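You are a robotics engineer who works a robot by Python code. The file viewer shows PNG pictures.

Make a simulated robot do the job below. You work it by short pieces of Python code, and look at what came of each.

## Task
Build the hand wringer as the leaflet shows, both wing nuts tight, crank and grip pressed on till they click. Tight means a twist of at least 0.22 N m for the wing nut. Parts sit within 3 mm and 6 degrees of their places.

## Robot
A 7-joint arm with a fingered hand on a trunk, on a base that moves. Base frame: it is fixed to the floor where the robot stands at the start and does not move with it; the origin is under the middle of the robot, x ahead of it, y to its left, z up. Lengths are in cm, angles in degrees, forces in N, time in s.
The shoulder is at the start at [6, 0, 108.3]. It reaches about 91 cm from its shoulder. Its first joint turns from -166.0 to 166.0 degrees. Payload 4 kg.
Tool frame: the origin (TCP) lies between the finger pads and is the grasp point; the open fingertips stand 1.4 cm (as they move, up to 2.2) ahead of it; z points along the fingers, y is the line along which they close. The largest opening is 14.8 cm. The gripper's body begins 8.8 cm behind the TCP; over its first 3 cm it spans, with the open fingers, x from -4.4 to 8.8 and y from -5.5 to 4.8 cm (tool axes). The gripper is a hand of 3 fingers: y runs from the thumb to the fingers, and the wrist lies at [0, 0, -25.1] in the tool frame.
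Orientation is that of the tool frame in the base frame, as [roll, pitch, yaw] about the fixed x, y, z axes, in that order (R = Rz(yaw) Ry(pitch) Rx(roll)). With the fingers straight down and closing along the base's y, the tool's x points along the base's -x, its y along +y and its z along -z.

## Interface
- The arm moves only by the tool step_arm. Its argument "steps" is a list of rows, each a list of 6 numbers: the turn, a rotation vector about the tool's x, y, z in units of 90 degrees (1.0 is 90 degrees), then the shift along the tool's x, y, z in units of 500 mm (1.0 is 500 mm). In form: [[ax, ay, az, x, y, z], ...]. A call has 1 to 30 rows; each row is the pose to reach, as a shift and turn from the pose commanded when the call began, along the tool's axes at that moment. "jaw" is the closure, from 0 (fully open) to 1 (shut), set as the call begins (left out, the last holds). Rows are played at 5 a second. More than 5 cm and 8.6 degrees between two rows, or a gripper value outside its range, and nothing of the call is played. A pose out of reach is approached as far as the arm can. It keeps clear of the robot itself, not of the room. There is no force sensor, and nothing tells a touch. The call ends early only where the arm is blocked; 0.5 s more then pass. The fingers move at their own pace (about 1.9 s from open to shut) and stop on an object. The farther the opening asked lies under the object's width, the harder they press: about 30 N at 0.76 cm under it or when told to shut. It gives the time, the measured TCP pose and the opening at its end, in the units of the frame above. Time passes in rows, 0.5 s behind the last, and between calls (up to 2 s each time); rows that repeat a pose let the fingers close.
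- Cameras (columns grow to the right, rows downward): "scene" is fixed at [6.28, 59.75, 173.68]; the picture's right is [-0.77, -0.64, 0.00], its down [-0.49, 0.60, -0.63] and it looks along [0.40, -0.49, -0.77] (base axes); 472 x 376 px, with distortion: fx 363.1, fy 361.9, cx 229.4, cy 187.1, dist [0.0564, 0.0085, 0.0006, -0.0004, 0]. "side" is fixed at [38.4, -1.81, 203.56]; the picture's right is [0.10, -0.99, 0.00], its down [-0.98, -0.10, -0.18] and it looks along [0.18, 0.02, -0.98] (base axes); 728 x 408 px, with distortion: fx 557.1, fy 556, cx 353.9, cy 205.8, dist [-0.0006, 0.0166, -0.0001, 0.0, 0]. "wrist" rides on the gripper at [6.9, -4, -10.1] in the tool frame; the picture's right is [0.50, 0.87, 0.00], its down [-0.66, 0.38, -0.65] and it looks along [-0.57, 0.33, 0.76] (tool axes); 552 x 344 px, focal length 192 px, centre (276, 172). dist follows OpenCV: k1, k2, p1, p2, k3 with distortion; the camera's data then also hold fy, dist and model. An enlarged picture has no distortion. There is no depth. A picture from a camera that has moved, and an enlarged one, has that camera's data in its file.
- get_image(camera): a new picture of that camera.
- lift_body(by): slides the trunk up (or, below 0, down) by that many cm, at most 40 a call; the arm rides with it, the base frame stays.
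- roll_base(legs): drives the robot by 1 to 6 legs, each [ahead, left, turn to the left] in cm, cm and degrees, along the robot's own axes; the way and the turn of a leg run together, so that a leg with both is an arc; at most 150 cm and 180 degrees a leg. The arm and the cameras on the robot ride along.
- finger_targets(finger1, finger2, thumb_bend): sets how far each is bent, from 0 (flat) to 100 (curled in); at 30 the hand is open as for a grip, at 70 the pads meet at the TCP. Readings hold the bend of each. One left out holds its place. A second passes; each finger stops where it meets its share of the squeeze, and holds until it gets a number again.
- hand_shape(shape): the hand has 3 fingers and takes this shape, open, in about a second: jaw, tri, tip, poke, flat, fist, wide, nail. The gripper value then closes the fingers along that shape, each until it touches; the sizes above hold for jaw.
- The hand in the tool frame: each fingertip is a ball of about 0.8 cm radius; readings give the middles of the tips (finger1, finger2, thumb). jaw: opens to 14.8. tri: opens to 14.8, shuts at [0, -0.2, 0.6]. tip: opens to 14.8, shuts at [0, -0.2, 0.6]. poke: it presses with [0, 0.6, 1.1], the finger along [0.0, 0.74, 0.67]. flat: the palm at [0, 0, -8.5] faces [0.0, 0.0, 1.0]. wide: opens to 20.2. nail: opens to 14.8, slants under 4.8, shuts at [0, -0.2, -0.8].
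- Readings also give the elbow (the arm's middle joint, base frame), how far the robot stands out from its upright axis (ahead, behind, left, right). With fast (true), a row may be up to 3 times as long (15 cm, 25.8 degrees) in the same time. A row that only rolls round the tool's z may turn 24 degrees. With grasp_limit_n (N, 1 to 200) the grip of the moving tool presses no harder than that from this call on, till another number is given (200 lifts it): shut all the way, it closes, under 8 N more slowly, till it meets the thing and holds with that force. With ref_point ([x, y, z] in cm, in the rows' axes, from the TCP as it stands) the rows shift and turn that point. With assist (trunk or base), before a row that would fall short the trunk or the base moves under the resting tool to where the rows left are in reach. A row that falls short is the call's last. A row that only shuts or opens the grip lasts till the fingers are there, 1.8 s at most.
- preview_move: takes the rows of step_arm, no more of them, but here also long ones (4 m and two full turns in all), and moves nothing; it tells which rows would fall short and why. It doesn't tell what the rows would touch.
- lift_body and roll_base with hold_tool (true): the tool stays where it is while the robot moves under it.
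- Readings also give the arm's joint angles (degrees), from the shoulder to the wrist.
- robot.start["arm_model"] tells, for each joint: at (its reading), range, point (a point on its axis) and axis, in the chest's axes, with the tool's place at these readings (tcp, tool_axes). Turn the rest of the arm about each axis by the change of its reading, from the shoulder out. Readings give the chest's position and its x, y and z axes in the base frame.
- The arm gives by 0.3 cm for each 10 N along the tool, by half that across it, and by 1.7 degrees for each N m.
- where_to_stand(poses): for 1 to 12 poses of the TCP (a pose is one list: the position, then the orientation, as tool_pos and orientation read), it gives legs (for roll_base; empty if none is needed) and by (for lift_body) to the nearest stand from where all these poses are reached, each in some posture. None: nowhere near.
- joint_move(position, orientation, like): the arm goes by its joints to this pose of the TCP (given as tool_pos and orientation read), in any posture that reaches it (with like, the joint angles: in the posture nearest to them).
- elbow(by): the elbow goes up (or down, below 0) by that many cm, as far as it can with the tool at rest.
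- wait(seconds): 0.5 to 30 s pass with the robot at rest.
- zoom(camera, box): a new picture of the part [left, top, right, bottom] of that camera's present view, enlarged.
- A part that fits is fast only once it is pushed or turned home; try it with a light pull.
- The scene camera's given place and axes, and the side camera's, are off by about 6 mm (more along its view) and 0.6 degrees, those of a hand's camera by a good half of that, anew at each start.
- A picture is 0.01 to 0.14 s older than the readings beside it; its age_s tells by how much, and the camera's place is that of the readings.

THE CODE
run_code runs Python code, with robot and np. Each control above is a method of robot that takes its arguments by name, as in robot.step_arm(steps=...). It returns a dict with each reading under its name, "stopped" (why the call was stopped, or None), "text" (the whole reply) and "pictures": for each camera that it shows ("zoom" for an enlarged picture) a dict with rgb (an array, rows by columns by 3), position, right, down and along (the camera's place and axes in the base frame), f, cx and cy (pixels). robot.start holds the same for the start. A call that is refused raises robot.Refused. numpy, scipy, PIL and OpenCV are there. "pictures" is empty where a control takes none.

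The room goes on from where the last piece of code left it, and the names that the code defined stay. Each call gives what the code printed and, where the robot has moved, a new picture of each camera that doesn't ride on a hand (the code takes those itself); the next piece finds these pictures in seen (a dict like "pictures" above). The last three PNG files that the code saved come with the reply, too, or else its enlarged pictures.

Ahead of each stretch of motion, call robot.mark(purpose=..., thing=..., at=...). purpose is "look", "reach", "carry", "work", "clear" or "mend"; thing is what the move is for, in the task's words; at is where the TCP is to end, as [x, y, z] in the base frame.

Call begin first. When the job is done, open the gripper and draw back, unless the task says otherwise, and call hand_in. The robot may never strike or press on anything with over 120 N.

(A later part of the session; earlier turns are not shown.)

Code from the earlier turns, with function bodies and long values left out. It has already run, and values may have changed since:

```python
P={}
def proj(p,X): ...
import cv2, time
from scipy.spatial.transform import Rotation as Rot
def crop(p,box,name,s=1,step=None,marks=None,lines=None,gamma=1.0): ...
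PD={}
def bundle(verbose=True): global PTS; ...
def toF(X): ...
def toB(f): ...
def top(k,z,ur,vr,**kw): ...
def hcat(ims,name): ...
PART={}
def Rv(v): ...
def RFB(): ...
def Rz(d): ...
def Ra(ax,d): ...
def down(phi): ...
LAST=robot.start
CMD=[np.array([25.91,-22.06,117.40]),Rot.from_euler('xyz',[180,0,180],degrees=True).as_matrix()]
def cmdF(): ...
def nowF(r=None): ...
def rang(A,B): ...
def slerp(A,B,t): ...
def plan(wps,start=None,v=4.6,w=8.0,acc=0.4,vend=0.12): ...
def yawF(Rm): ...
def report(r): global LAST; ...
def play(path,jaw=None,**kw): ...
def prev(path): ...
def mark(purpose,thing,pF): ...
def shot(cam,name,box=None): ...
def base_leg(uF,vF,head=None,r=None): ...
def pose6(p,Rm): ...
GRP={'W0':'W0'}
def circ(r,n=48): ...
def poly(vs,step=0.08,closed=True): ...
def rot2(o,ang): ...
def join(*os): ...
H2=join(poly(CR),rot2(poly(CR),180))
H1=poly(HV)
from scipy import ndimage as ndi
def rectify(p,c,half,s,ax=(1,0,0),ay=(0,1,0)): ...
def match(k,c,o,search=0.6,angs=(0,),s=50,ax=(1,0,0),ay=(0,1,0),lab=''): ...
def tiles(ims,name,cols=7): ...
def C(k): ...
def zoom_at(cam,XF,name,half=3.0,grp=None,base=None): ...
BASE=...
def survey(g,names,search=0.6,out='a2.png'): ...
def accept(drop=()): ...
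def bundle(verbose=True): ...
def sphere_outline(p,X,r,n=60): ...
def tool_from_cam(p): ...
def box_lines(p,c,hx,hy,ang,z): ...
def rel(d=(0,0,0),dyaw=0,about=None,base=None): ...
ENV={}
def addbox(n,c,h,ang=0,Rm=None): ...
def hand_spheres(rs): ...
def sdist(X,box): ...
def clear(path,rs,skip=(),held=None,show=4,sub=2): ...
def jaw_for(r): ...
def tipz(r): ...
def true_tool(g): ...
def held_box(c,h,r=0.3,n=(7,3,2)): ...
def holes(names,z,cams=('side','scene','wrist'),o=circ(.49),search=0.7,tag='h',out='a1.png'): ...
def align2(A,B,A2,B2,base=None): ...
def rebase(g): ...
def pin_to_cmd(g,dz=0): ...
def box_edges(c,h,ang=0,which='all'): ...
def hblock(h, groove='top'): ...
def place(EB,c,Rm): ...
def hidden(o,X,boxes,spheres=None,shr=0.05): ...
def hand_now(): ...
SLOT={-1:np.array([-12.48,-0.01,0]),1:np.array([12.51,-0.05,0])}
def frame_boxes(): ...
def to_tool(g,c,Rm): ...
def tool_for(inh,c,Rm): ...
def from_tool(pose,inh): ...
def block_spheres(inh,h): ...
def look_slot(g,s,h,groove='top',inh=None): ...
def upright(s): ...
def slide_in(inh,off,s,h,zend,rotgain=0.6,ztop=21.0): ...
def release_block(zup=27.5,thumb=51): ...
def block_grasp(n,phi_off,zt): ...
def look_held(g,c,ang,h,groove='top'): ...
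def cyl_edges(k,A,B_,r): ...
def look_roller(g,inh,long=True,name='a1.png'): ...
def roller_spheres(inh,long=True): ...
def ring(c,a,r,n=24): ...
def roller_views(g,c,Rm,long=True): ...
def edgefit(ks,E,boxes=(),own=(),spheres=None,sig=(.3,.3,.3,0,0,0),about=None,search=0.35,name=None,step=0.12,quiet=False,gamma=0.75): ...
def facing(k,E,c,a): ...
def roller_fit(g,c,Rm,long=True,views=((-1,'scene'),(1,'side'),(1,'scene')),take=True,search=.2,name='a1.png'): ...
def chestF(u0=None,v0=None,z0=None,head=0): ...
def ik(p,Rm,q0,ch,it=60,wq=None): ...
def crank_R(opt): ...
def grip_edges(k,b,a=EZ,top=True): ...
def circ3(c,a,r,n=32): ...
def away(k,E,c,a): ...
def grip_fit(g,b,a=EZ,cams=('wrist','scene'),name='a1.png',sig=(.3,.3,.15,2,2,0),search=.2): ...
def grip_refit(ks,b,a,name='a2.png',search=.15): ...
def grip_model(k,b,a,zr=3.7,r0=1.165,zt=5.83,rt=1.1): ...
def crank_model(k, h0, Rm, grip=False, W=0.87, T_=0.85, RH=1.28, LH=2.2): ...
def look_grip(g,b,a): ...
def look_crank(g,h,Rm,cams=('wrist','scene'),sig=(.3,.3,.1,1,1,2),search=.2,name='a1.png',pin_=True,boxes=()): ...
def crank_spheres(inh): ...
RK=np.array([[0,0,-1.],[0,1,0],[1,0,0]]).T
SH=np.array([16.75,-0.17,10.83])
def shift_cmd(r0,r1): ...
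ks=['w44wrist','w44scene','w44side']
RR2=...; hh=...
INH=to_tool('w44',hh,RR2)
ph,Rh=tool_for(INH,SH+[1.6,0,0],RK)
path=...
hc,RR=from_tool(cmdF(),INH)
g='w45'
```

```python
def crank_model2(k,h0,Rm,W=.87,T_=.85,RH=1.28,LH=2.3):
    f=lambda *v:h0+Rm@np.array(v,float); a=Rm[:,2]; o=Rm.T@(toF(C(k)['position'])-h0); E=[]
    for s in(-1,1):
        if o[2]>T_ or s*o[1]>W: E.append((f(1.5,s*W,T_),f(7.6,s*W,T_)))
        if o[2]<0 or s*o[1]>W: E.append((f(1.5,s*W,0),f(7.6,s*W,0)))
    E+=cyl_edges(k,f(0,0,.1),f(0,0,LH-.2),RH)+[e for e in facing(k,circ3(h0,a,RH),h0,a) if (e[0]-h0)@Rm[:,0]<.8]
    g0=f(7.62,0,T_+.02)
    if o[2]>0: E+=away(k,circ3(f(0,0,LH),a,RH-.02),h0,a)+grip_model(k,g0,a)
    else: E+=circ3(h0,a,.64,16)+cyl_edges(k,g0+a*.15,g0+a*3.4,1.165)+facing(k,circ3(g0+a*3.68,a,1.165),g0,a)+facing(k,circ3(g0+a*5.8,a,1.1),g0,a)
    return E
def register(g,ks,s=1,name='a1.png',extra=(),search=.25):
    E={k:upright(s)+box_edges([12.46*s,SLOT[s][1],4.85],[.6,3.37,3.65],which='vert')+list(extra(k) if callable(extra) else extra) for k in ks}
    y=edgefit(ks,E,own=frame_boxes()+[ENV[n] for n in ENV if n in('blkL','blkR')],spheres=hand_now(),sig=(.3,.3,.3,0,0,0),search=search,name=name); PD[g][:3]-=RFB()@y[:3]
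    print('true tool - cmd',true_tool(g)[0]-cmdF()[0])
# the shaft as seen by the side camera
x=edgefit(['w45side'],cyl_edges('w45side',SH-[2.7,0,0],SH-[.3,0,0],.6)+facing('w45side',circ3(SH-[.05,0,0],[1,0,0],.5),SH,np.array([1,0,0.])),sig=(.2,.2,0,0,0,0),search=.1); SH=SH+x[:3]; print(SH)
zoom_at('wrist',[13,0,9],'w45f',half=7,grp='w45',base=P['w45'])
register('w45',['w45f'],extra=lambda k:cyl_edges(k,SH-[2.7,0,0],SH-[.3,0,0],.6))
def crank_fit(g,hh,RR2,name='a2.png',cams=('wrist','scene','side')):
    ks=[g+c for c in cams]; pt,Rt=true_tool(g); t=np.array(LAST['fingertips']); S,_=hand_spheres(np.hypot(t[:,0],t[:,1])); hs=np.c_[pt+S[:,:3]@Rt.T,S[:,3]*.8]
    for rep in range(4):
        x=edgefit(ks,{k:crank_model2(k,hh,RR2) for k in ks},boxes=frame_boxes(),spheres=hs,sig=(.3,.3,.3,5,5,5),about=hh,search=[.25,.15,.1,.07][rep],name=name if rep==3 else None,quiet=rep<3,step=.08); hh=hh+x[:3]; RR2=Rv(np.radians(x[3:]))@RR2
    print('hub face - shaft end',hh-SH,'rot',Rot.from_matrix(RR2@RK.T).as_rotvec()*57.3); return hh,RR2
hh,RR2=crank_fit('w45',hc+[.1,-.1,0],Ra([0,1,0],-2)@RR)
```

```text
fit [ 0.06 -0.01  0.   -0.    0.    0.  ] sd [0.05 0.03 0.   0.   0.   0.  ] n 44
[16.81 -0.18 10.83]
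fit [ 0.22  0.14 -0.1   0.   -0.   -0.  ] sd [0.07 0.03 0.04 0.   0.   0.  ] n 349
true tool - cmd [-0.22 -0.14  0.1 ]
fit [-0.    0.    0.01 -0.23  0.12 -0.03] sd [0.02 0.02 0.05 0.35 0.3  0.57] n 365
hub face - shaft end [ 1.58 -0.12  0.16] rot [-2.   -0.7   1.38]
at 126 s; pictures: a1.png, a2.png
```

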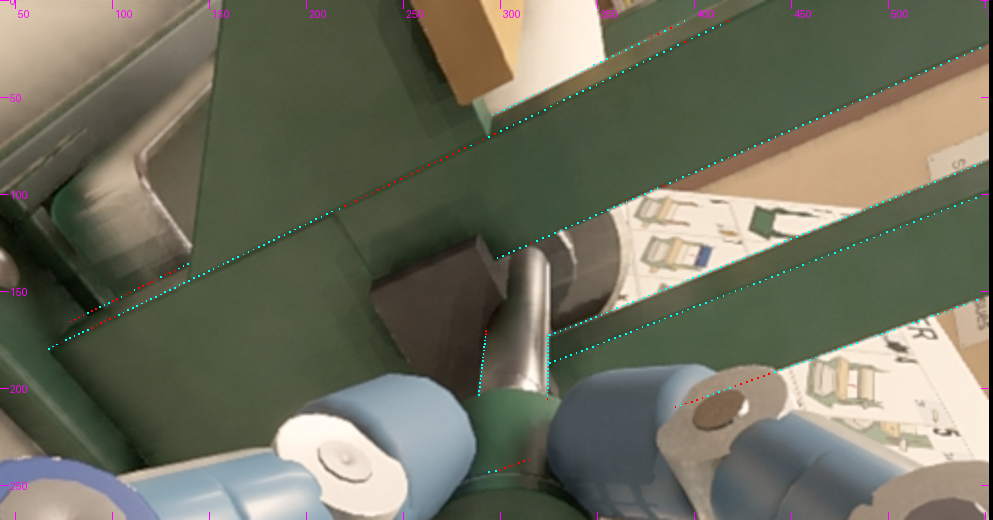

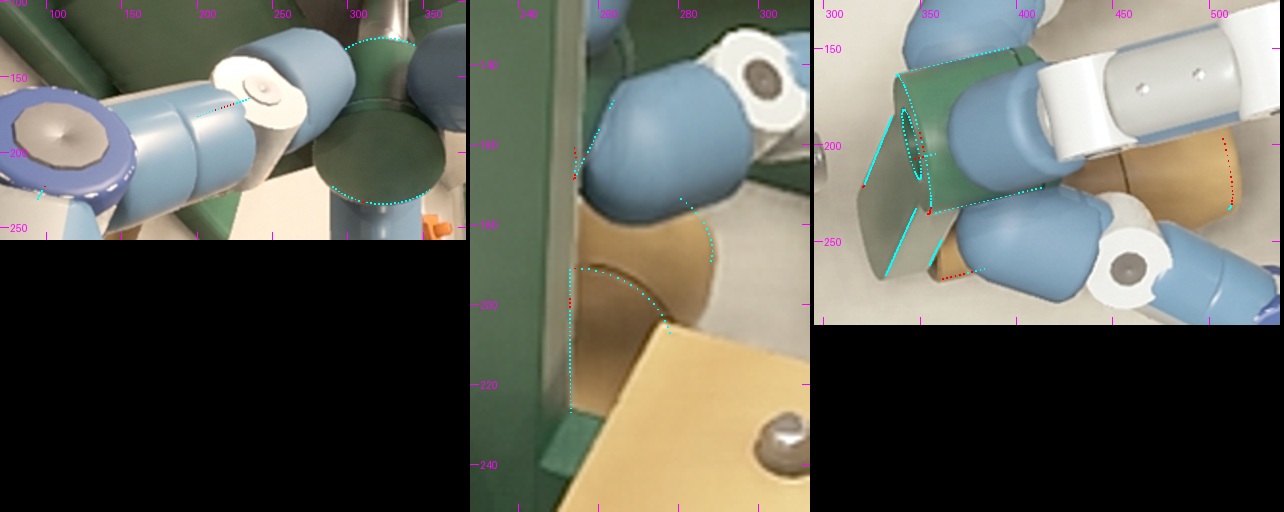

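```python
def move_held(c,Rm,c2,R2,gain=1.0):
    Rr=Rv(Rot.from_matrix(R2@Rm.T).as_rotvec()*gain); p,Rc_=cmdF(); return dict(p=np.array(c2)+Rr@(p-c),R=Rr@Rc_)
w=move_held(hh,RR2,SH+[.35,0,0],RK,.9); w['v']=.6
r=play(plan([w]))
def crank_look(g,hc,RR):
    shot('wrist',g); GRP[g]=g; PD[g]=np.zeros(6); a_,_=true_tool(g); PD[g][:3]=RFB()@(.5*(nowF()[0]-a_))
    zoom_at('wrist',hc+[0,0,-2],g+'wrist',half=6,grp=g,base=P[g]); zoom_at('scene',hc+[1,0,-3],g+'scene',half=7,base=BASE['scene']); zoom_at('side',hc+[1,0,-2],g+'side',half=4,base=BASE['side'])
    zoom_at('wrist',[13,0,9],g+'f',half=7,grp=g,base=P[g]); register(g,[g+'f'],extra=lambda k:cyl_edges(k,SH-[2.7,0,0],SH-[2,0,0],.6)+box_edges([12.6,-.09,9.7],[1.26,1.88,1.17]))
    out=crank_fit(g,hc,RR); top(g+'side',10.83,(10,23),(-4,3.5),s=80,name='a3.png',grid=.5); return out
hh,RR2=crank_look('w46',SH+[.35,0,0],RK)
```

```text
t 126.9 stopped None | cmd [18.97 -0.44 10.76] phi 90.3 | read-cmd [-0.04 -0.06 -0.07] [ 0.19 -0.14  0.22]
   open 2.11 jaw bend [67.0, 64.0, 65.0] tips [[1.31, 0.85, 0.35], [-1.69, 0.96, 0.53], [-0.07, -1.41, 0.45]]
   q [48.9, 74.0, 11.0, 84.9, 43.5, 96.6, -103.9] elbowF [ 36.64 -15.28  39.58] chest [18.04, -19.94, 114.07]
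fit [ 0.26 -0.01 -0.06 -0.    0.   -0.  ] sd [0.06 0.03 0.03 0.   0.   0.  ] n 365
true tool - cmd [-0.23 -0.11 -0.03]
fit [-0.01 -0.    0.01 -0.35  0.31  0.23] sd [0.02 0.02 0.05 0.36 0.32 0.54] n 346
hub face - shaft end [ 0.32  0.07 -0.11] rot [-0.85 -0.   -0.15]
at 127 s; pictures: scene, side, a1.png, a2.png, a3.png
```

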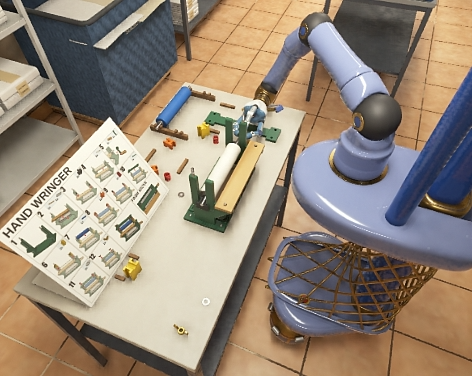

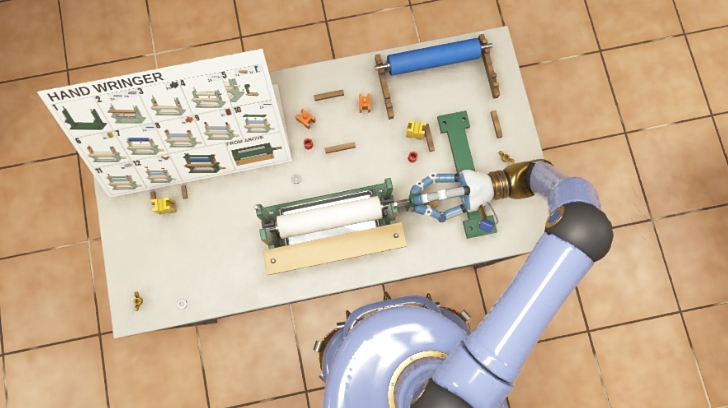

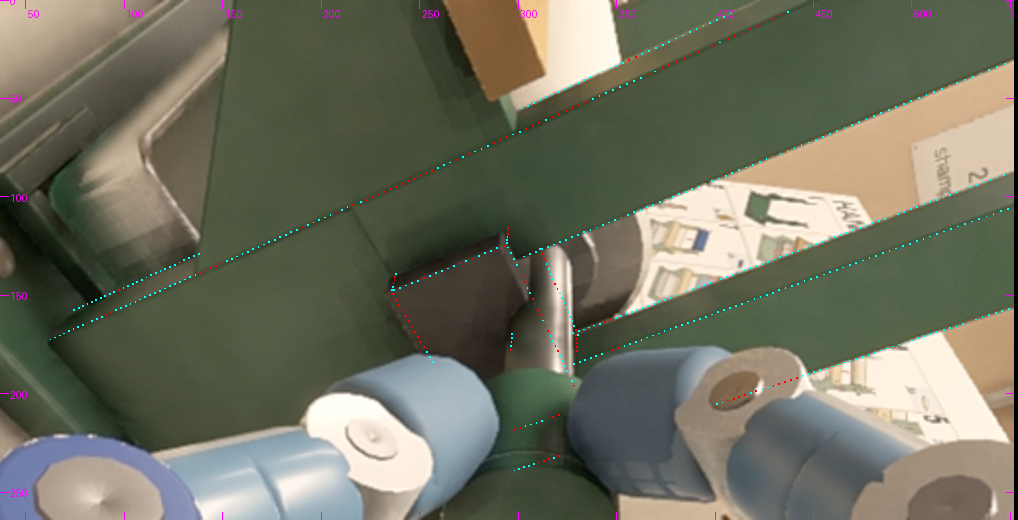

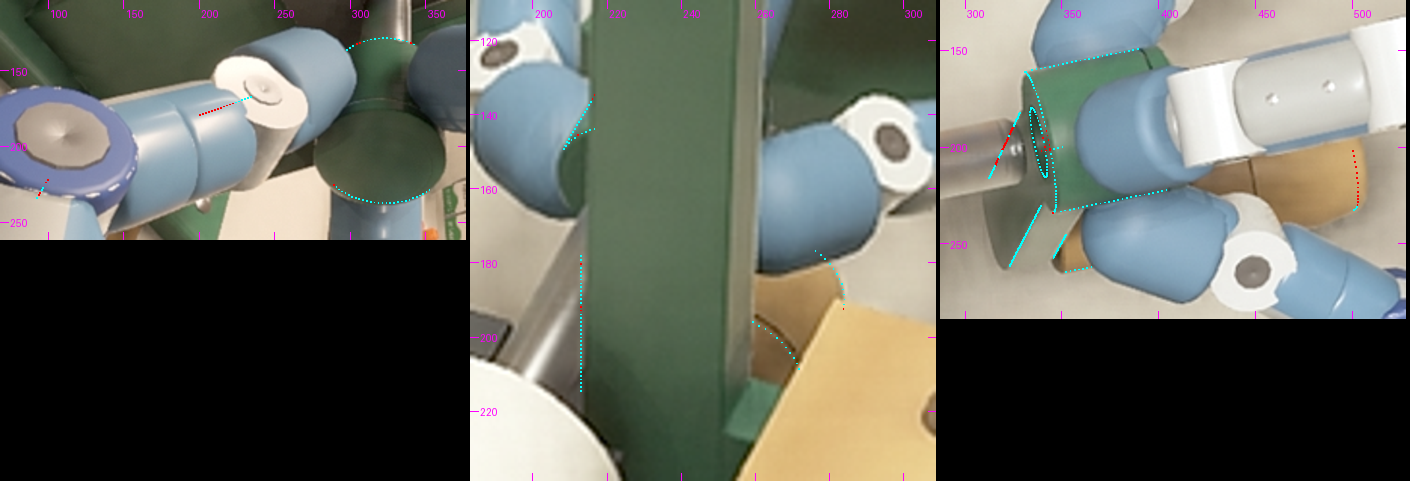

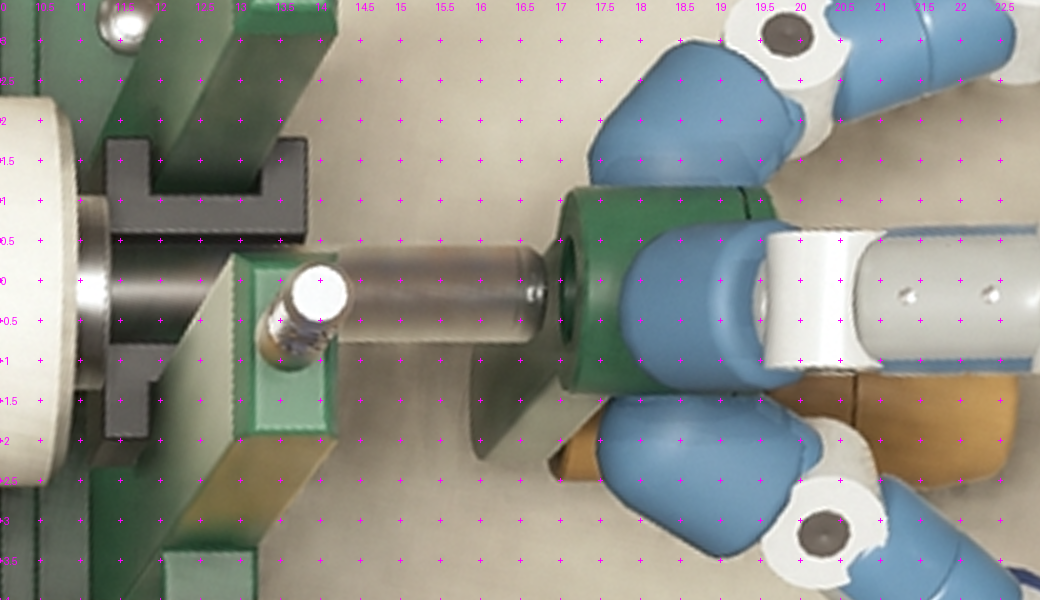

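```python
p0,R0=cmdF(); mark('work','crank',p0-[3,0,0])
w=move_held(hh,RR2,SH+[.15,0.02,-0.02],RK,.6); w['v']=.2; w['b']=.05
r=play(plan([w,dict(p=w['p']-[.8,0,0],v=.3,b=.1),dict(p=w['p']-[2.4,0,0],v=.5)]))
def crank_top(g,name='a1.png'):
    zoom_at('side',[16,0,9],g,half=4,base=BASE['side']); return top(g,10.83,(10,23),(-4,3.5),s=80,name=name,grid=.5)
crank_top('s47'); zoom_at('scene',[-12.5,0,11],'c47',half=3.5,base=BASE['scene']); crop('c47',[120,80,350,300],'a2.png',s=2.5,gamma=.8);
```

```text
t 128.8 stopped None | cmd [16.4  -0.49 10.85] phi 90.4 | read-cmd [ 0.21  0.01 -0.17] [-0.11  0.08  0.01]
   open 2.11 jaw bend [67.0, 64.0, 65.0] tips [[1.31, 0.85, 0.35], [-1.69, 0.96, 0.53], [-0.07, -1.41, 0.45]]
   q [48.0, 72.9, 12.2, 89.0, 44.5, 93.2, -105.5] elbowF [ 36.17 -14.6   40.26] chest [18.06, -19.97, 114.07]
at 129 s; pictures: scene, side, a1.png, a2.png
```

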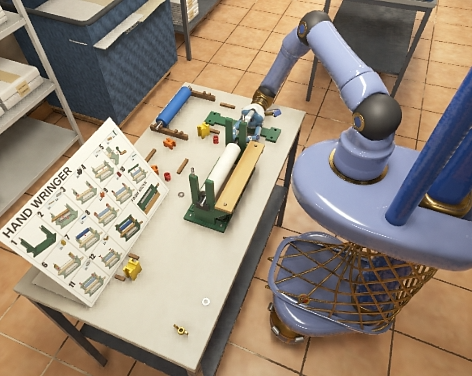

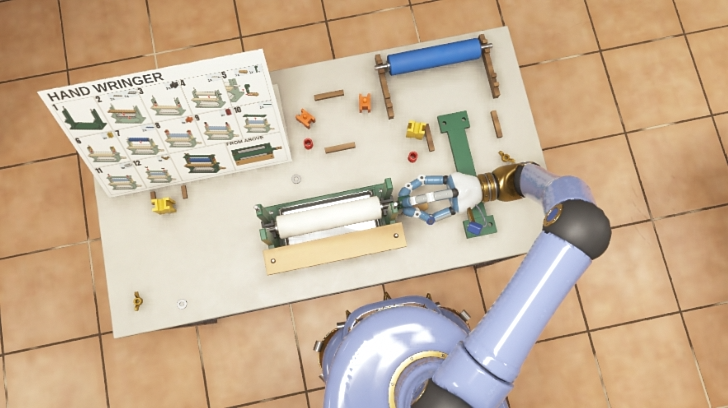

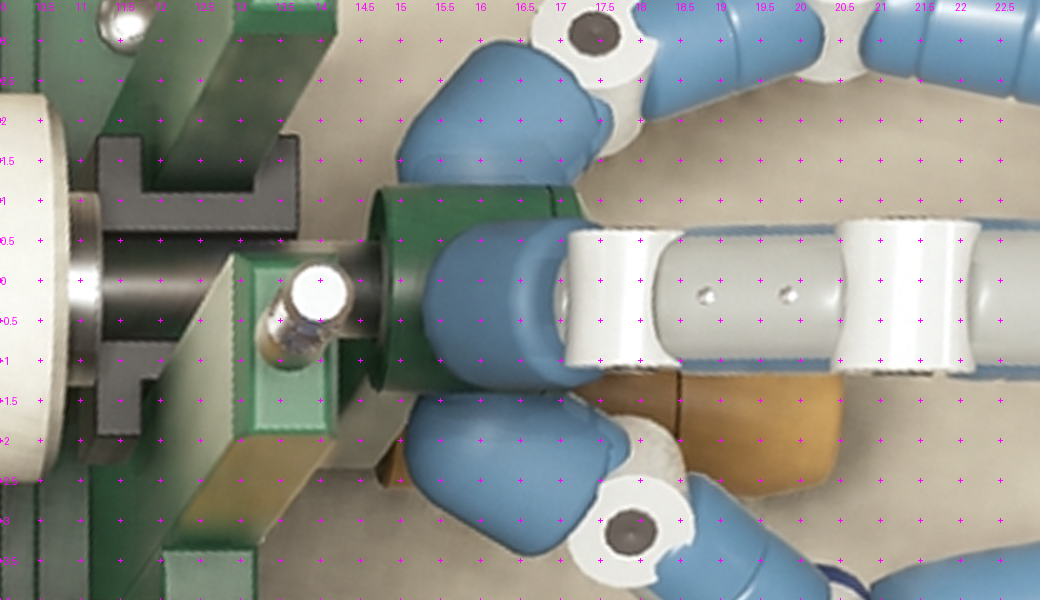

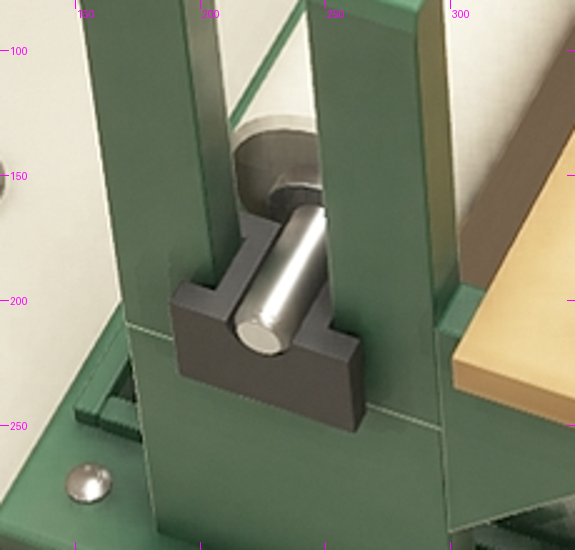

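```python
p1=cmdF()[0]
r=play(plan([dict(p=p1-[1.5,0,0],v=.3)]))
crank_top('s48'); zoom_at('scene',[-12.5,0,11],'c48',half=3.5,base=BASE['scene']); crop('c48',[120,80,350,300],'a2.png',s=2.5,gamma=.8);
```

```text
t 130.3 stopped None | cmd [14.9  -0.49 10.85] phi 90.4 | read-cmd [ 1.18 -0.12 -0.21] [-0.13 -0.28 -0.41]
   open 2.3 jaw bend [68.0, 64.0, 65.0] tips [[1.25, 0.83, 0.29], [-1.75, 0.98, 0.41], [-0.02, -1.29, 0.42]]
   q [47.8, 72.2, 12.5, 90.7, 45.0, 91.7, -105.9] elbowF [ 36.48 -14.68  40.71] chest [18.12, -19.98, 114.01]
at 130 s; pictures: scene, side, a1.png, a2.png
```

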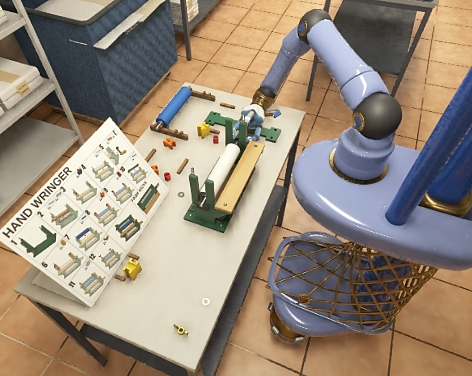

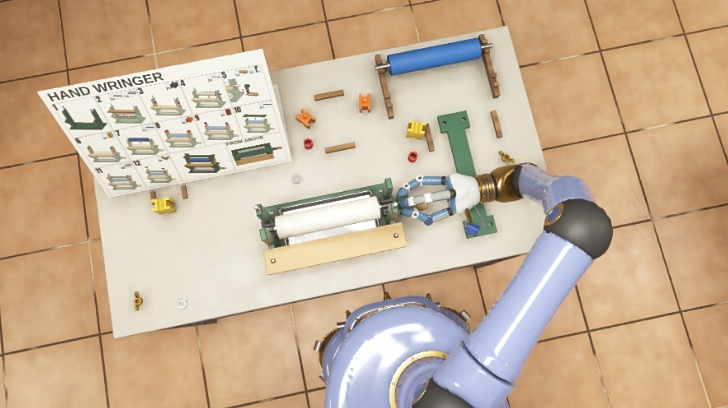

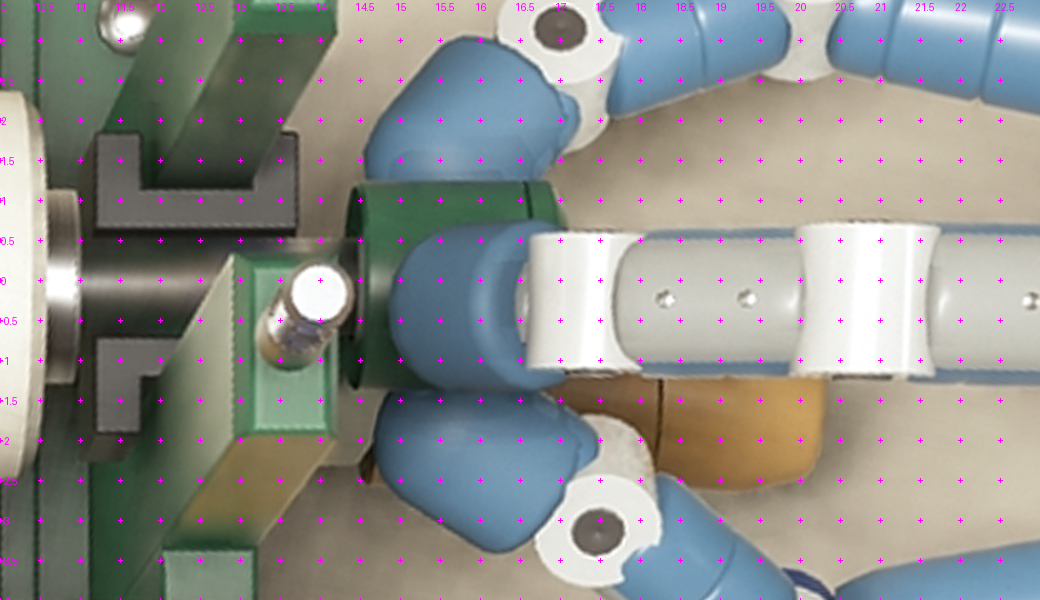

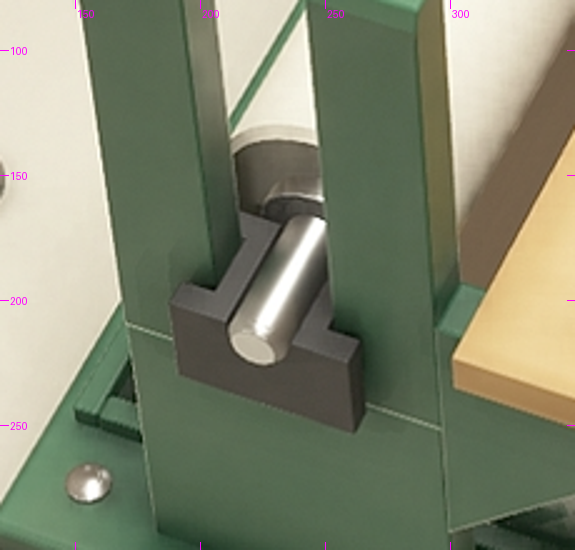

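```python
r=play(plan([dict(p=p1-[1.9,0,0],v=.25)]))
i1=crank_top('s49',None)
r=play(plan([dict(p=p1+[0.75,0,0],v=.6)]))
i2=crank_top('s50',None)
hcat([i.crop((0,80,700,520)) for i in(i1,i2)],'a1.png');
```

```text
t 130.8 stopped None | cmd [14.5  -0.49 10.85] phi 90.4 | read-cmd [ 1.59 -0.06 -0.06] [-0.13 -0.34 -0.43]
   open 2.3 jaw bend [68.0, 64.0, 65.0] tips [[1.25, 0.83, 0.29], [-1.75, 0.98, 0.41], [-0.02, -1.29, 0.42]]
   q [47.8, 72.1, 12.5, 90.9, 45.1, 91.5, -105.9] elbowF [ 36.03 -14.59  40.81] chest [18.12, -20.03, 114.0]
t 132.1 stopped None | cmd [17.15 -0.49 10.85] phi 90.4 | read-cmd [-0.35  0.05 -0.14] [-0.02 -0.16  0.23]
   open 2.24 jaw bend [68.0, 64.0, 65.0] tips [[1.24, 0.64, 0.33], [-1.82, 0.87, 0.52], [-0.02, -1.38, 0.35]]
   q [48.3, 72.9, 12.4, 88.5, 44.2, 93.4, -105.0] elbowF [ 36.25 -14.78  40.49] chest [18.02, -19.79, 114.07]
at 132 s; pictures: scene, side, a1.png
```

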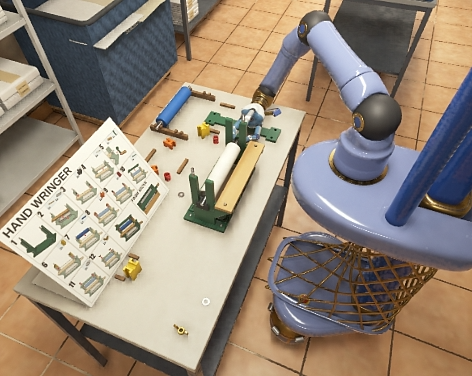

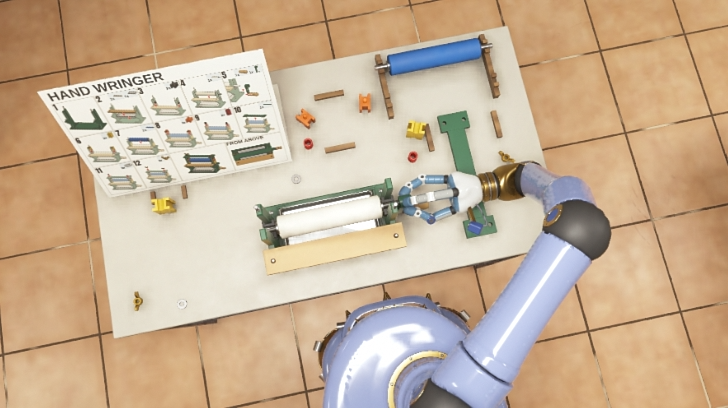

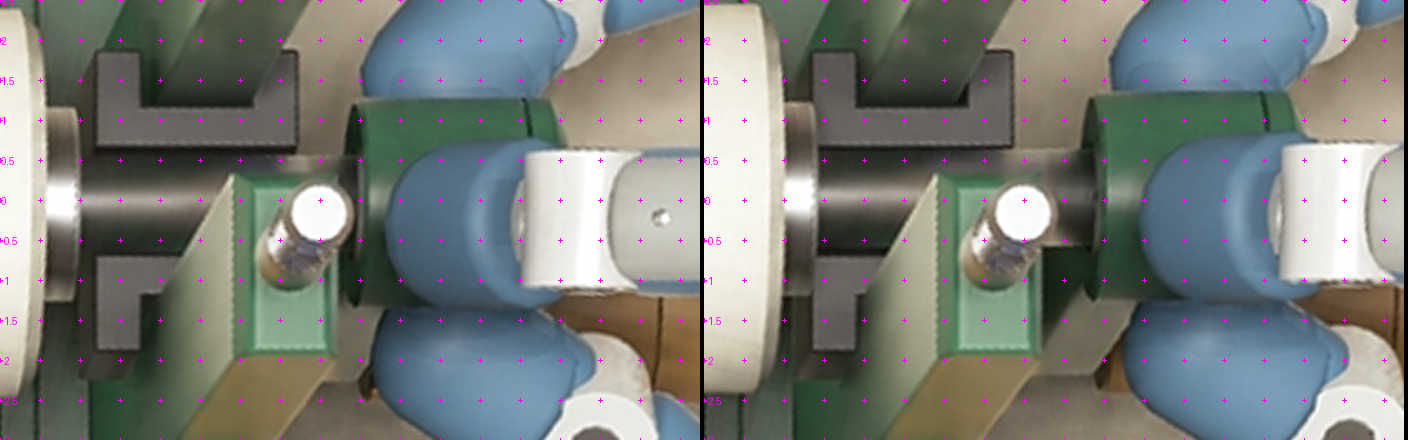

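```python
r=play(plan([dict(p=p1+[-0.05,-0.08,0.02],v=.4)]))
i2=crank_top('s51',None); i2.crop((0,80,700,520)).save('a1.png')
```

```text
t 133.2 stopped None | cmd [16.35 -0.57 10.87] phi 90.4 | read-cmd [ 0.19  0.04 -0.17] [-0.02 -0.1   0.05]
   open 2.23 jaw bend [68.0, 64.0, 65.0] tips [[1.24, 0.64, 0.33], [-1.78, 0.97, 0.5], [0.06, -1.33, 0.43]]
   q [48.3, 72.7, 12.5, 89.5, 44.4, 92.7, -105.5] elbowF [ 36.51 -14.75  40.42] chest [18.12, -19.83, 114.03]
at 133 s; pictures: scene, side, a1.png
```

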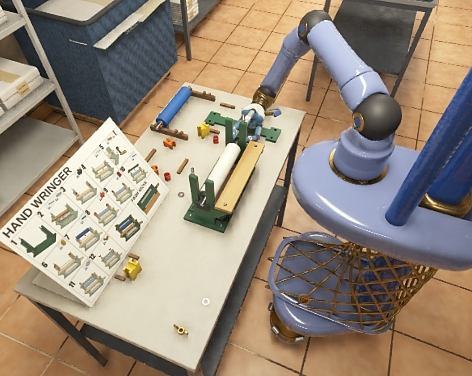

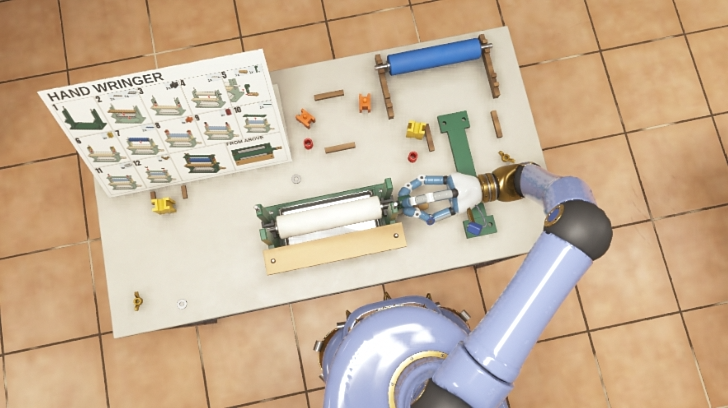

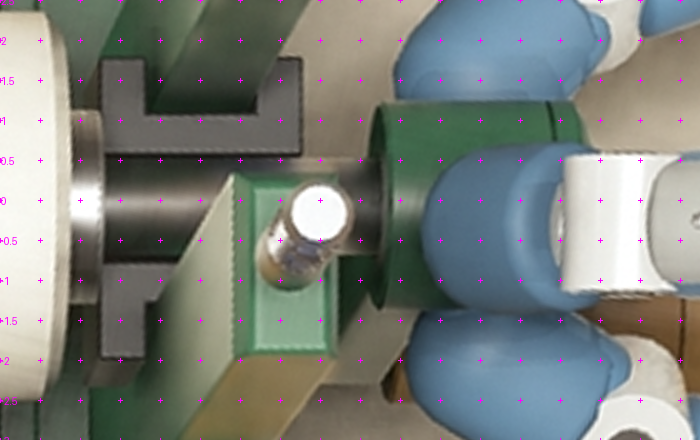

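```python
ENV.pop('shaft'); addbox('hub',[15.9,-.1,10.83],[1.25,1.15,1.15]); addbox('crarm',[15.1,-.1,6.5],[.43,.87,4.2]); addbox('crgrip',[18.45,-.1,3.2],[2.95,1.1,1.1])
p0,R0=cmdF(); mark('clear','crank',p0+[4.5,0,1])
pa=plan([dict(p=p0+[4.5,0,1],v=2)],vend=.3); clear(pa,3.2)
r=play([cmdF()]*2+pa,jaw=jaw_for(3.2),grasp_limit_n=10)
pg,Rg=block_grasp('yel2',90,3.85); print(pg,yawF(Rg))
mark('reach','yellow spacer',pg)
r=robot.finger_targets(finger1=65.5,finger2=65.5,thumb_bend=52); report(r)
path=plan([dict(p=[24,7,17],R=slerp(R0,Rg,.5),b=6),dict(p=pg+[0,0,9],R=Rg,b=3),dict(p=pg+[0,0,3.4])])
clear(path,[1.7,1.7,4.2]); clear([(pg,Rg)],[1.7,1.7,4.2]); prev(path)
r=play(path)
survey('w52',['yel2','barFL','barFR','org2','barNL'],out='a2.png')
zoom_at('side',[17,0,8],'s52',half=5,base=BASE['side']); top('s52',10.83,(10,23),(-4,3.5),s=70,name='a1.png',grid=.5);
```

```text
clear: [('hub', (0.5, 'f2', 0)), ('crarm', (1.35, 'f2', 0)), ('blkR', (2.44, 'f2', 0)), ('postFR', (2.95, 'f1', 0))] | max wrist dist 54.2
t 135.6 stopped None | cmd [20.85 -0.57 11.87] phi 90.4 | read-cmd [0.2  0.1  0.05] [-0.12 -0.1   0.05]
   open 4.85 jaw bend [57.0, 57.0, 57.0] tips [[2.67, 1.58, 0.63], [-2.76, 1.58, 0.47], [-0.01, -3.24, 0.58]]
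   q [50.7, 73.2, 11.5, 83.1, 42.3, 98.7, -102.4] elbowF [ 37.49 -16.06  40.29] chest [18.1, -19.78, 114.02]
[23.68 18.34  3.85] 67.62907507103908
t 136.9 stopped None | cmd [20.85 -0.57 11.87] phi 90.4 | read-cmd [0.15 0.08 0.07] [-0.01  0.02 -0.11]
   open 3.78 fingers bend [64.0, 64.0, 52.0] tips [[1.56, 0.88, 0.65], [-1.74, 0.95, 0.58], [-0.02, -4.1, 0.63]]
   q [50.7, 73.3, 11.5, 83.1, 42.3, 98.7, -102.5] elbowF [ 37.56 -15.93  40.05] chest [18.1, -19.79, 114.02]
clear: [('yel2', (1.4, 'f1', 15)), ('hub', (2.5, 'f2', 0)), ('spr2', (3.62, 'th', 15)), ('crarm', (4.18, 'f2', 0))] | max wrist dist 57.0
clear: [('yel2', (0.18, 'f1', 0)), ('spr2', (1.29, 'th', 0)), ('stk1', (1.46, 'f2', 0)), ('table', (2.43, 'f1', 0))] | max wrist dist 57.2
16 rows; every row is in reach
fingertips at the last pose, as now bent (base frame): [[81.5, -10.8, 86.8], [81.2, -14.1, 86.8], [76.4, -12.0, 86.8]]
t 140.6 stopped None | cmd [23.68 18.34  7.25] phi 67.6 | read-cmd [ 0.02 -0.01 -0.05] [-0.04 -0.09  0.03]
   open 3.71 fingers bend [65.0, 65.0, 52.0] tips [[1.48, 0.87, 0.59], [-1.4, 0.82, 0.57], [-0.02, -4.1, 0.63]]
   q [-1.9, 57.7, -23.2, 74.2, 24.5, 53.0, -4.2] elbowF [12.4  -7.41 49.02] chest [18.06, -19.81, 114.24]
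at 141 s; pictures: scene, side, a2.png, a1.png
```

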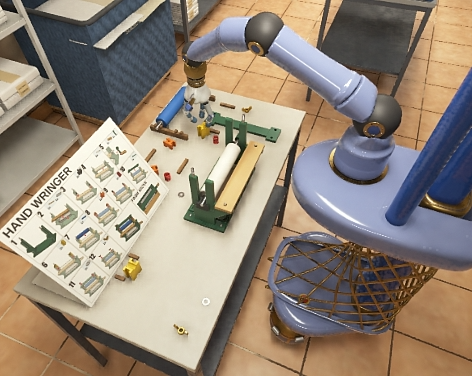

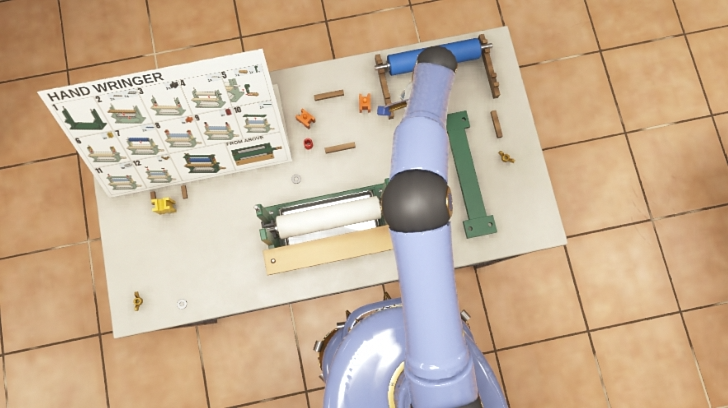

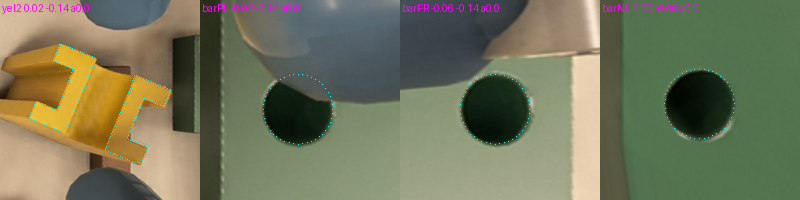

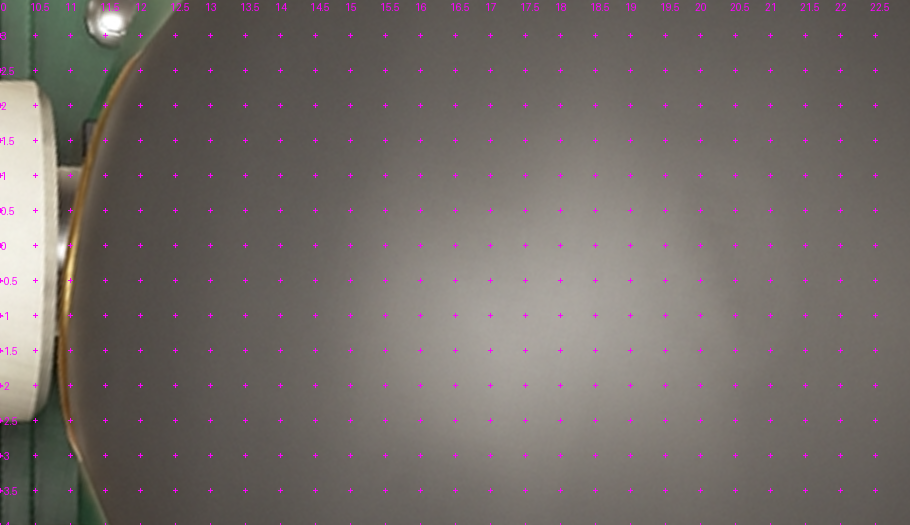

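```python
accept(drop=['barFL']); bundle(); rebase('w52')
pg,Rg=block_grasp('yel2',90,3.8)
r=play(plan([dict(p=pg+[0,0,.3],R=Rg,v=1.2,b=.2),dict(p=pg-Rg[:,1]*.3,v=.3)]))
r=robot.finger_targets(thumb_bend=66); report(r)
def look_held(g,c,ang,h,groove='top',tilt=3):
    shot('wrist',g); GRP[g]=g; pin_to_cmd(g); c=np.array(c,float)
    zoom_at('wrist',c-[0,0,h/2],g+'z',half=max(4,h),grp=g,base=P[g])
    m=match(g+'z',c,rot2(H2 if groove=='top' else H1,ang),search=.7,angs=np.arange(-5,5.1,1)); c=m['c']; Rm=Rz(ang+m['ang'])
    for rep in range(2):
        E,B=place(hblock(h,groove),c,Rm); x=edgefit([g+'z'],E,own=B,spheres=hand_now(),sig=(.15,.15,.1,tilt,tilt,2),about=c,search=[.2,.08][rep],name='a1.png' if rep else None,quiet=not rep); c=c+x[:3]; Rm=Rv(np.radians(x[3:]))@Rm
    inh=to_tool(g,c,Rm); print('in hand',inh[0],'tilt in F',Rm[:2,2]*57.3); return inh
INH=look_held('w53',toF(PTS['yel2'])+Rg[:,1]*.3,PART['yel2'][1]-.3,4.76)
```

```text
rms 0.42 big []
wrist [-0.01 -0.16 -0.16  0.03  0.16 -0.16] [0.06 0.18 0.21 0.08 0.07 0.07] | O [55.84  4.8  80.27] moved [-0.04 -0.    0.02] sd [0.08 0.07 0.27] TH 17.63
   w4 [-0.   -0.05  0.02 -0.02 -0.01 -0.02]
   w52 [ 0.05  0.03  0.04 -0.01 -0.02  0.  ]
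   w6 [-0.   -0.07  0.01 -0.02 -0.   -0.01]
rebase by [ 0.01 -0.06 -0.06] [ 0.03 -0.09  0.03]
t 141.7 stopped None | cmd [23.56 18.05  3.8 ] phi 67.6 | read-cmd [ 0.06  0.16 -0.05] [-0.04 -0.09  0.14]
   open 3.71 fingers bend [65.0, 65.0, 52.0] tips [[1.48, 0.87, 0.59], [-1.4, 0.82, 0.57], [-0.02, -4.1, 0.63]]
   q [-1.4, 60.8, -21.9, 74.5, 25.3, 49.4, -4.6] elbowF [12.84 -6.73 47.4 ] chest [18.05, -19.81, 114.24]
t 143.0 stopped None | cmd [23.56 18.05  3.8 ] phi 67.6 | read-cmd [ 0.07  0.17 -0.01] [-0.04 -0.09  0.14]
   open 2.61 fingers bend [64.0, 64.0, 62.0] tips [[1.53, 1.08, 0.58], [-1.49, 1.05, 0.59], [-0.02, -2.92, 0.88]]
   q [-1.4, 60.8, -22.0, 74.5, 25.3, 49.4, -4.6] elbowF [12.84 -6.73 47.4 ] chest [18.05, -19.81, 114.24]
fit [-0.01 -0.    0.02 -0.03 -0.02 -0.06] sd [0.05 0.02 0.06 0.38 0.59 0.56] n 259
in hand [-0.02 -0.89 -1.01] tilt in F [0.33 0.28]
at 143 s; pictures: scene, side, a1.png
```

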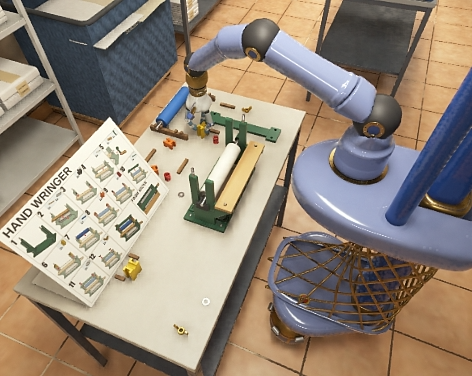

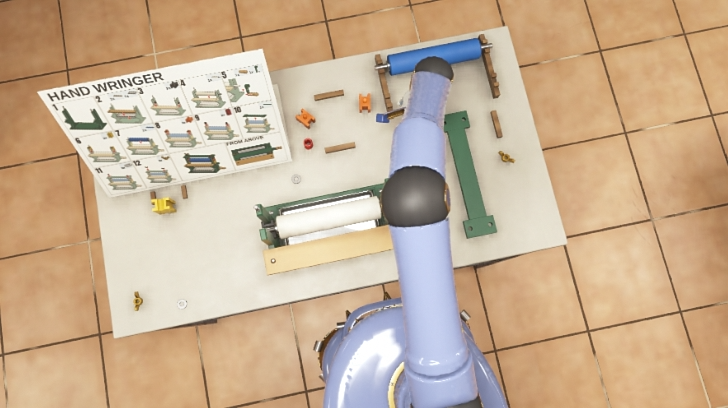

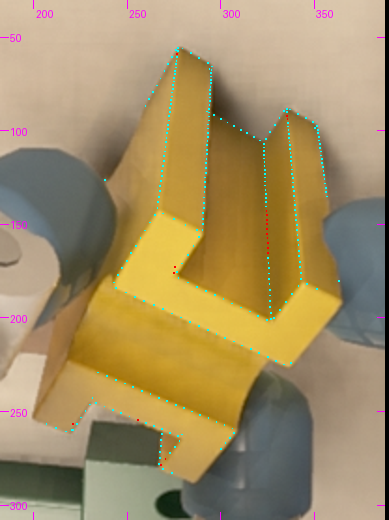

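```python
def look_slot(g,s,h,groove='top',inh=None):
    inh=inh or INH; shot('wrist',g); GRP[g]=g; pin_to_cmd(g); c,Rm=from_tool(true_tool(g),inh)
    zoom_at('wrist',(c+SLOT[s]+[0,0,19.5])/2,g+'z',half=5.0+max(0,h-2.4)*.4,grp=g,base=P[g]); hs=hand_now(); c2,R2=c,Rm
    for rep in range(2):
        E,B=place(hblock(h,groove),c2,R2); x=edgefit([g+'z'],E,boxes=frame_boxes(),own=B,spheres=hs,sig=(.15,.15,.08,2.5,2.5,2),about=c2,search=[.2,.08][rep],name=None,quiet=not rep); c2=c2+x[:3]; R2=Rv(np.radians(x[3:]))@R2
    E,B=place(hblock(h,groove),c2,R2)
    y=edgefit([g+'z'],upright(s),boxes=B,own=frame_boxes(),spheres=hs,sig=(.3,.3,.12,0,0,0),search=.22)
    edgefit([g+'z'],E+[(a+y[:3],b+y[:3]) for a,b in upright(s) if a[2]>20],own=B+frame_boxes(),spheres=hs,sig=(0,)*6,search=.04,name='a1.png',quiet=True)
    zoom_at('scene',c2-[0,0,2],g+'c',half=4,base=BASE['scene']); E,B=place(hblock(h,groove),c2-y[:3],R2)
    z=edgefit([g+'c'],E,boxes=frame_boxes(),own=B,spheres=hs,sig=(.15,.15,.1,0,0,0),search=.12,name='a2.png',quiet=True)
    tR=Rz(90) if rang(R2,Rz(90))<90 else Rz(-90)
    print('block bottom rel. slot',c2+R2@[0,0,-h]-y[:3]-SLOT[s],'rot',Rot.from_matrix(R2@tR.T).as_rotvec()*57.3,'| scene check',z[:3])
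    return to_tool(g,c2,R2),y[:3]
ENV.pop('yel2'); h=4.76
ph,Rh=tool_for(INH,SLOT[1]+[0,0.05,21.65+h],Rz(-90)); mark('carry','yellow spacer',ph-[0,0,9.5])
p0=cmdF()[0]
path=plan([dict(p=p0+[0,0,5],b=2.5,v=3),dict(p=[17,9,31],R=down(30),b=6),dict(p=ph+[0,.1,6],R=Rh,b=2.5),dict(p=ph,v=2)])
clear(path[1:],[1.8,1.8,2.85],held=block_spheres(INH,h)); prev(path)
r=play(path)
inh,off=look_slot('w54',1,h)
```

```text
clear: [('studR', (0.37, 'held', 12)), ('postFR', (0.67, 'held', 12)), ('postBR', (0.67, 'held', 12)), ('stk1', (3.69, 'held', 0))] | max wrist dist 56.5
14 rows; every row is in reach
fingertips at the last pose, as now bent (base frame): [[61.7, -8.6, 105.1], [58.8, -9.5, 105.1], [59.1, -5.4, 104.7]]
t 146.3 stopped None | cmd [13.4   0.02 25.41] phi 0.4 | read-cmd [ 0.12 -0.    0.04] [ 0.1  -0.22 -0.15]
   open 2.45 fingers bend [64.0, 65.0, 62.0] tips [[1.53, 1.08, 0.58], [-1.39, 1.13, 0.46], [0.01, -2.65, 0.77]]
   q [-41.6, 13.9, -48.6, 116.1, 12.0, 55.2, 76.4] elbowF [  7.29 -27.98  66.31] chest [18.02, -19.89, 114.16]
fit [ 0.01  0.01  0.01 -0.1   0.01  0.24] sd [0.03 0.05 0.06 0.57 0.51 0.62] n 255
fit [ 0.02 -0.03  0.02 -0.    0.   -0.  ] sd [0.02 0.04 0.1  0.   0.   0.  ] n 317
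block bottom rel. slot [ 0.19  0.05 21.67] rot [-0.93 -0.17  1.45] | scene check [-0.05 -0.02 -0.03]
at 146 s; pictures: scene, side, a1.png, a2.png
```

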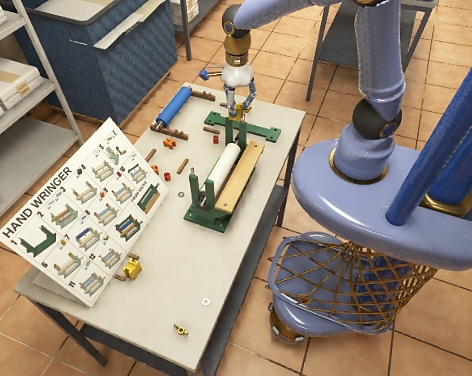

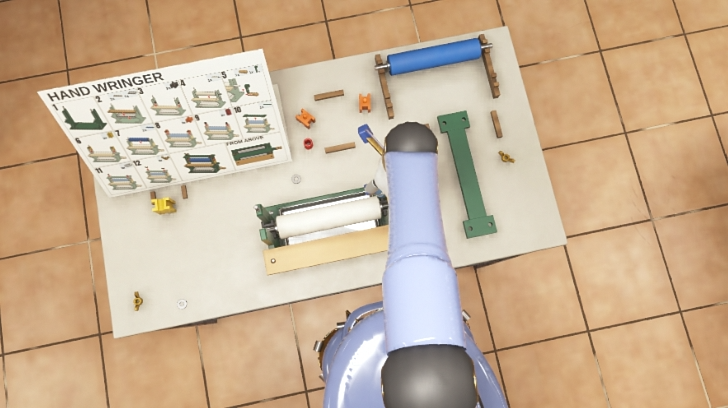

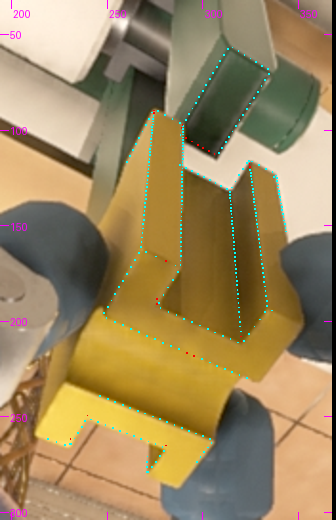

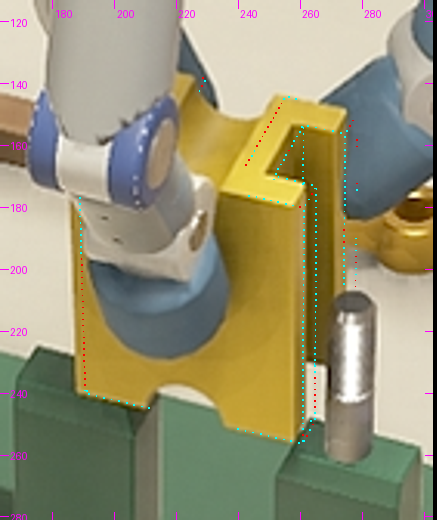

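```python
def joint_slot(g,s,h,inh,off,groove='top'):
    c,Rm=from_tool(true_tool(g),inh); c=c-off; keep=PD[g].copy(); PD[g][:3]-=RFB()@off; hs=hand_now(); best=None
    o=toF(C(g+'z')['position']); ray_=(c-o)/np.linalg.norm(c-o)
    for d in(-.25,0,.25):
        c2,R2=c+ray_*d,Rm
        for rep in range(2):
            E,B=place(hblock(h,groove),c2,R2); x=edgefit([g+'z',g+'c'],E,boxes=frame_boxes(),own=B,spheres=hs,sig=(.2,.2,.2,2,2,2),about=c2,search=[.12,.06][rep],quiet=True); c2=c2+x[:3]; R2=Rv(np.radians(x[3:]))@R2
        sc=edge_score([g+'z',g+'c'],*place(hblock(h,groove),c2,R2),hs)
        print('  start',d,c2+R2@[0,0,-h]-SLOT[s],'score %.3f'%sc)
        if best is None or sc>best[0]: best=(sc,c2,R2)
    _,c2,R2=best; E,B=place(hblock(h,groove),c2,R2); edgefit([g+'z',g+'c'],E,boxes=frame_boxes(),own=B,spheres=hs,sig=(0,)*6,search=.04,quiet=True,name='a1.png')
    tR=Rz(90) if rang(R2,Rz(90))<90 else Rz(-90); print('joint: bottom rel. slot',c2+R2@[0,0,-h]-SLOT[s],'rot',Rot.from_matrix(R2@tR.T).as_rotvec()*57.3)
    PD[g]=keep; return to_tool(g,c2+off,R2)
def edge_score(ks,E,B,hs):
    X=np.vstack([a+np.linspace(.1,.9,max(2,int(np.linalg.norm(b-a)/.1)))[:,None]*(b-a) for a,b in E]); tot=[]
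    for k in ks:
        p=C(k); ok=~hidden(toF(p['position']),X,list(B)+frame_boxes(),hs); uv=proj(p,toB(X[ok]))-.5
        im=cv2.GaussianBlur(np.sqrt(np.maximum(np.asarray(p['rgb']).astype(np.float32),1)),(0,0),.8); G=np.sqrt((cv2.Sobel(im,cv2.CV_32F,1,0)**2+cv2.Sobel(im,cv2.CV_32F,0,1)**2).sum(2))
        tot.append(np.sqrt(ndi.map_coordinates(G,[uv[:,1],uv[:,0]],order=1)).mean())
    return float(np.mean(tot))
inh2=joint_slot('w54',1,h,inh,off)
```

```text
start -0.25 [ 0.09  0.16 21.8 ] score 3.325
  start 0 [ 0.19  0.04 21.62] score 3.062
  start 0.25 [ 0.27 -0.02 21.51] score 2.821
joint: bottom rel. slot [ 0.09  0.16 21.8 ] rot [-0.9  -0.09  0.41]
at 146 s; pictures: a1.png
```

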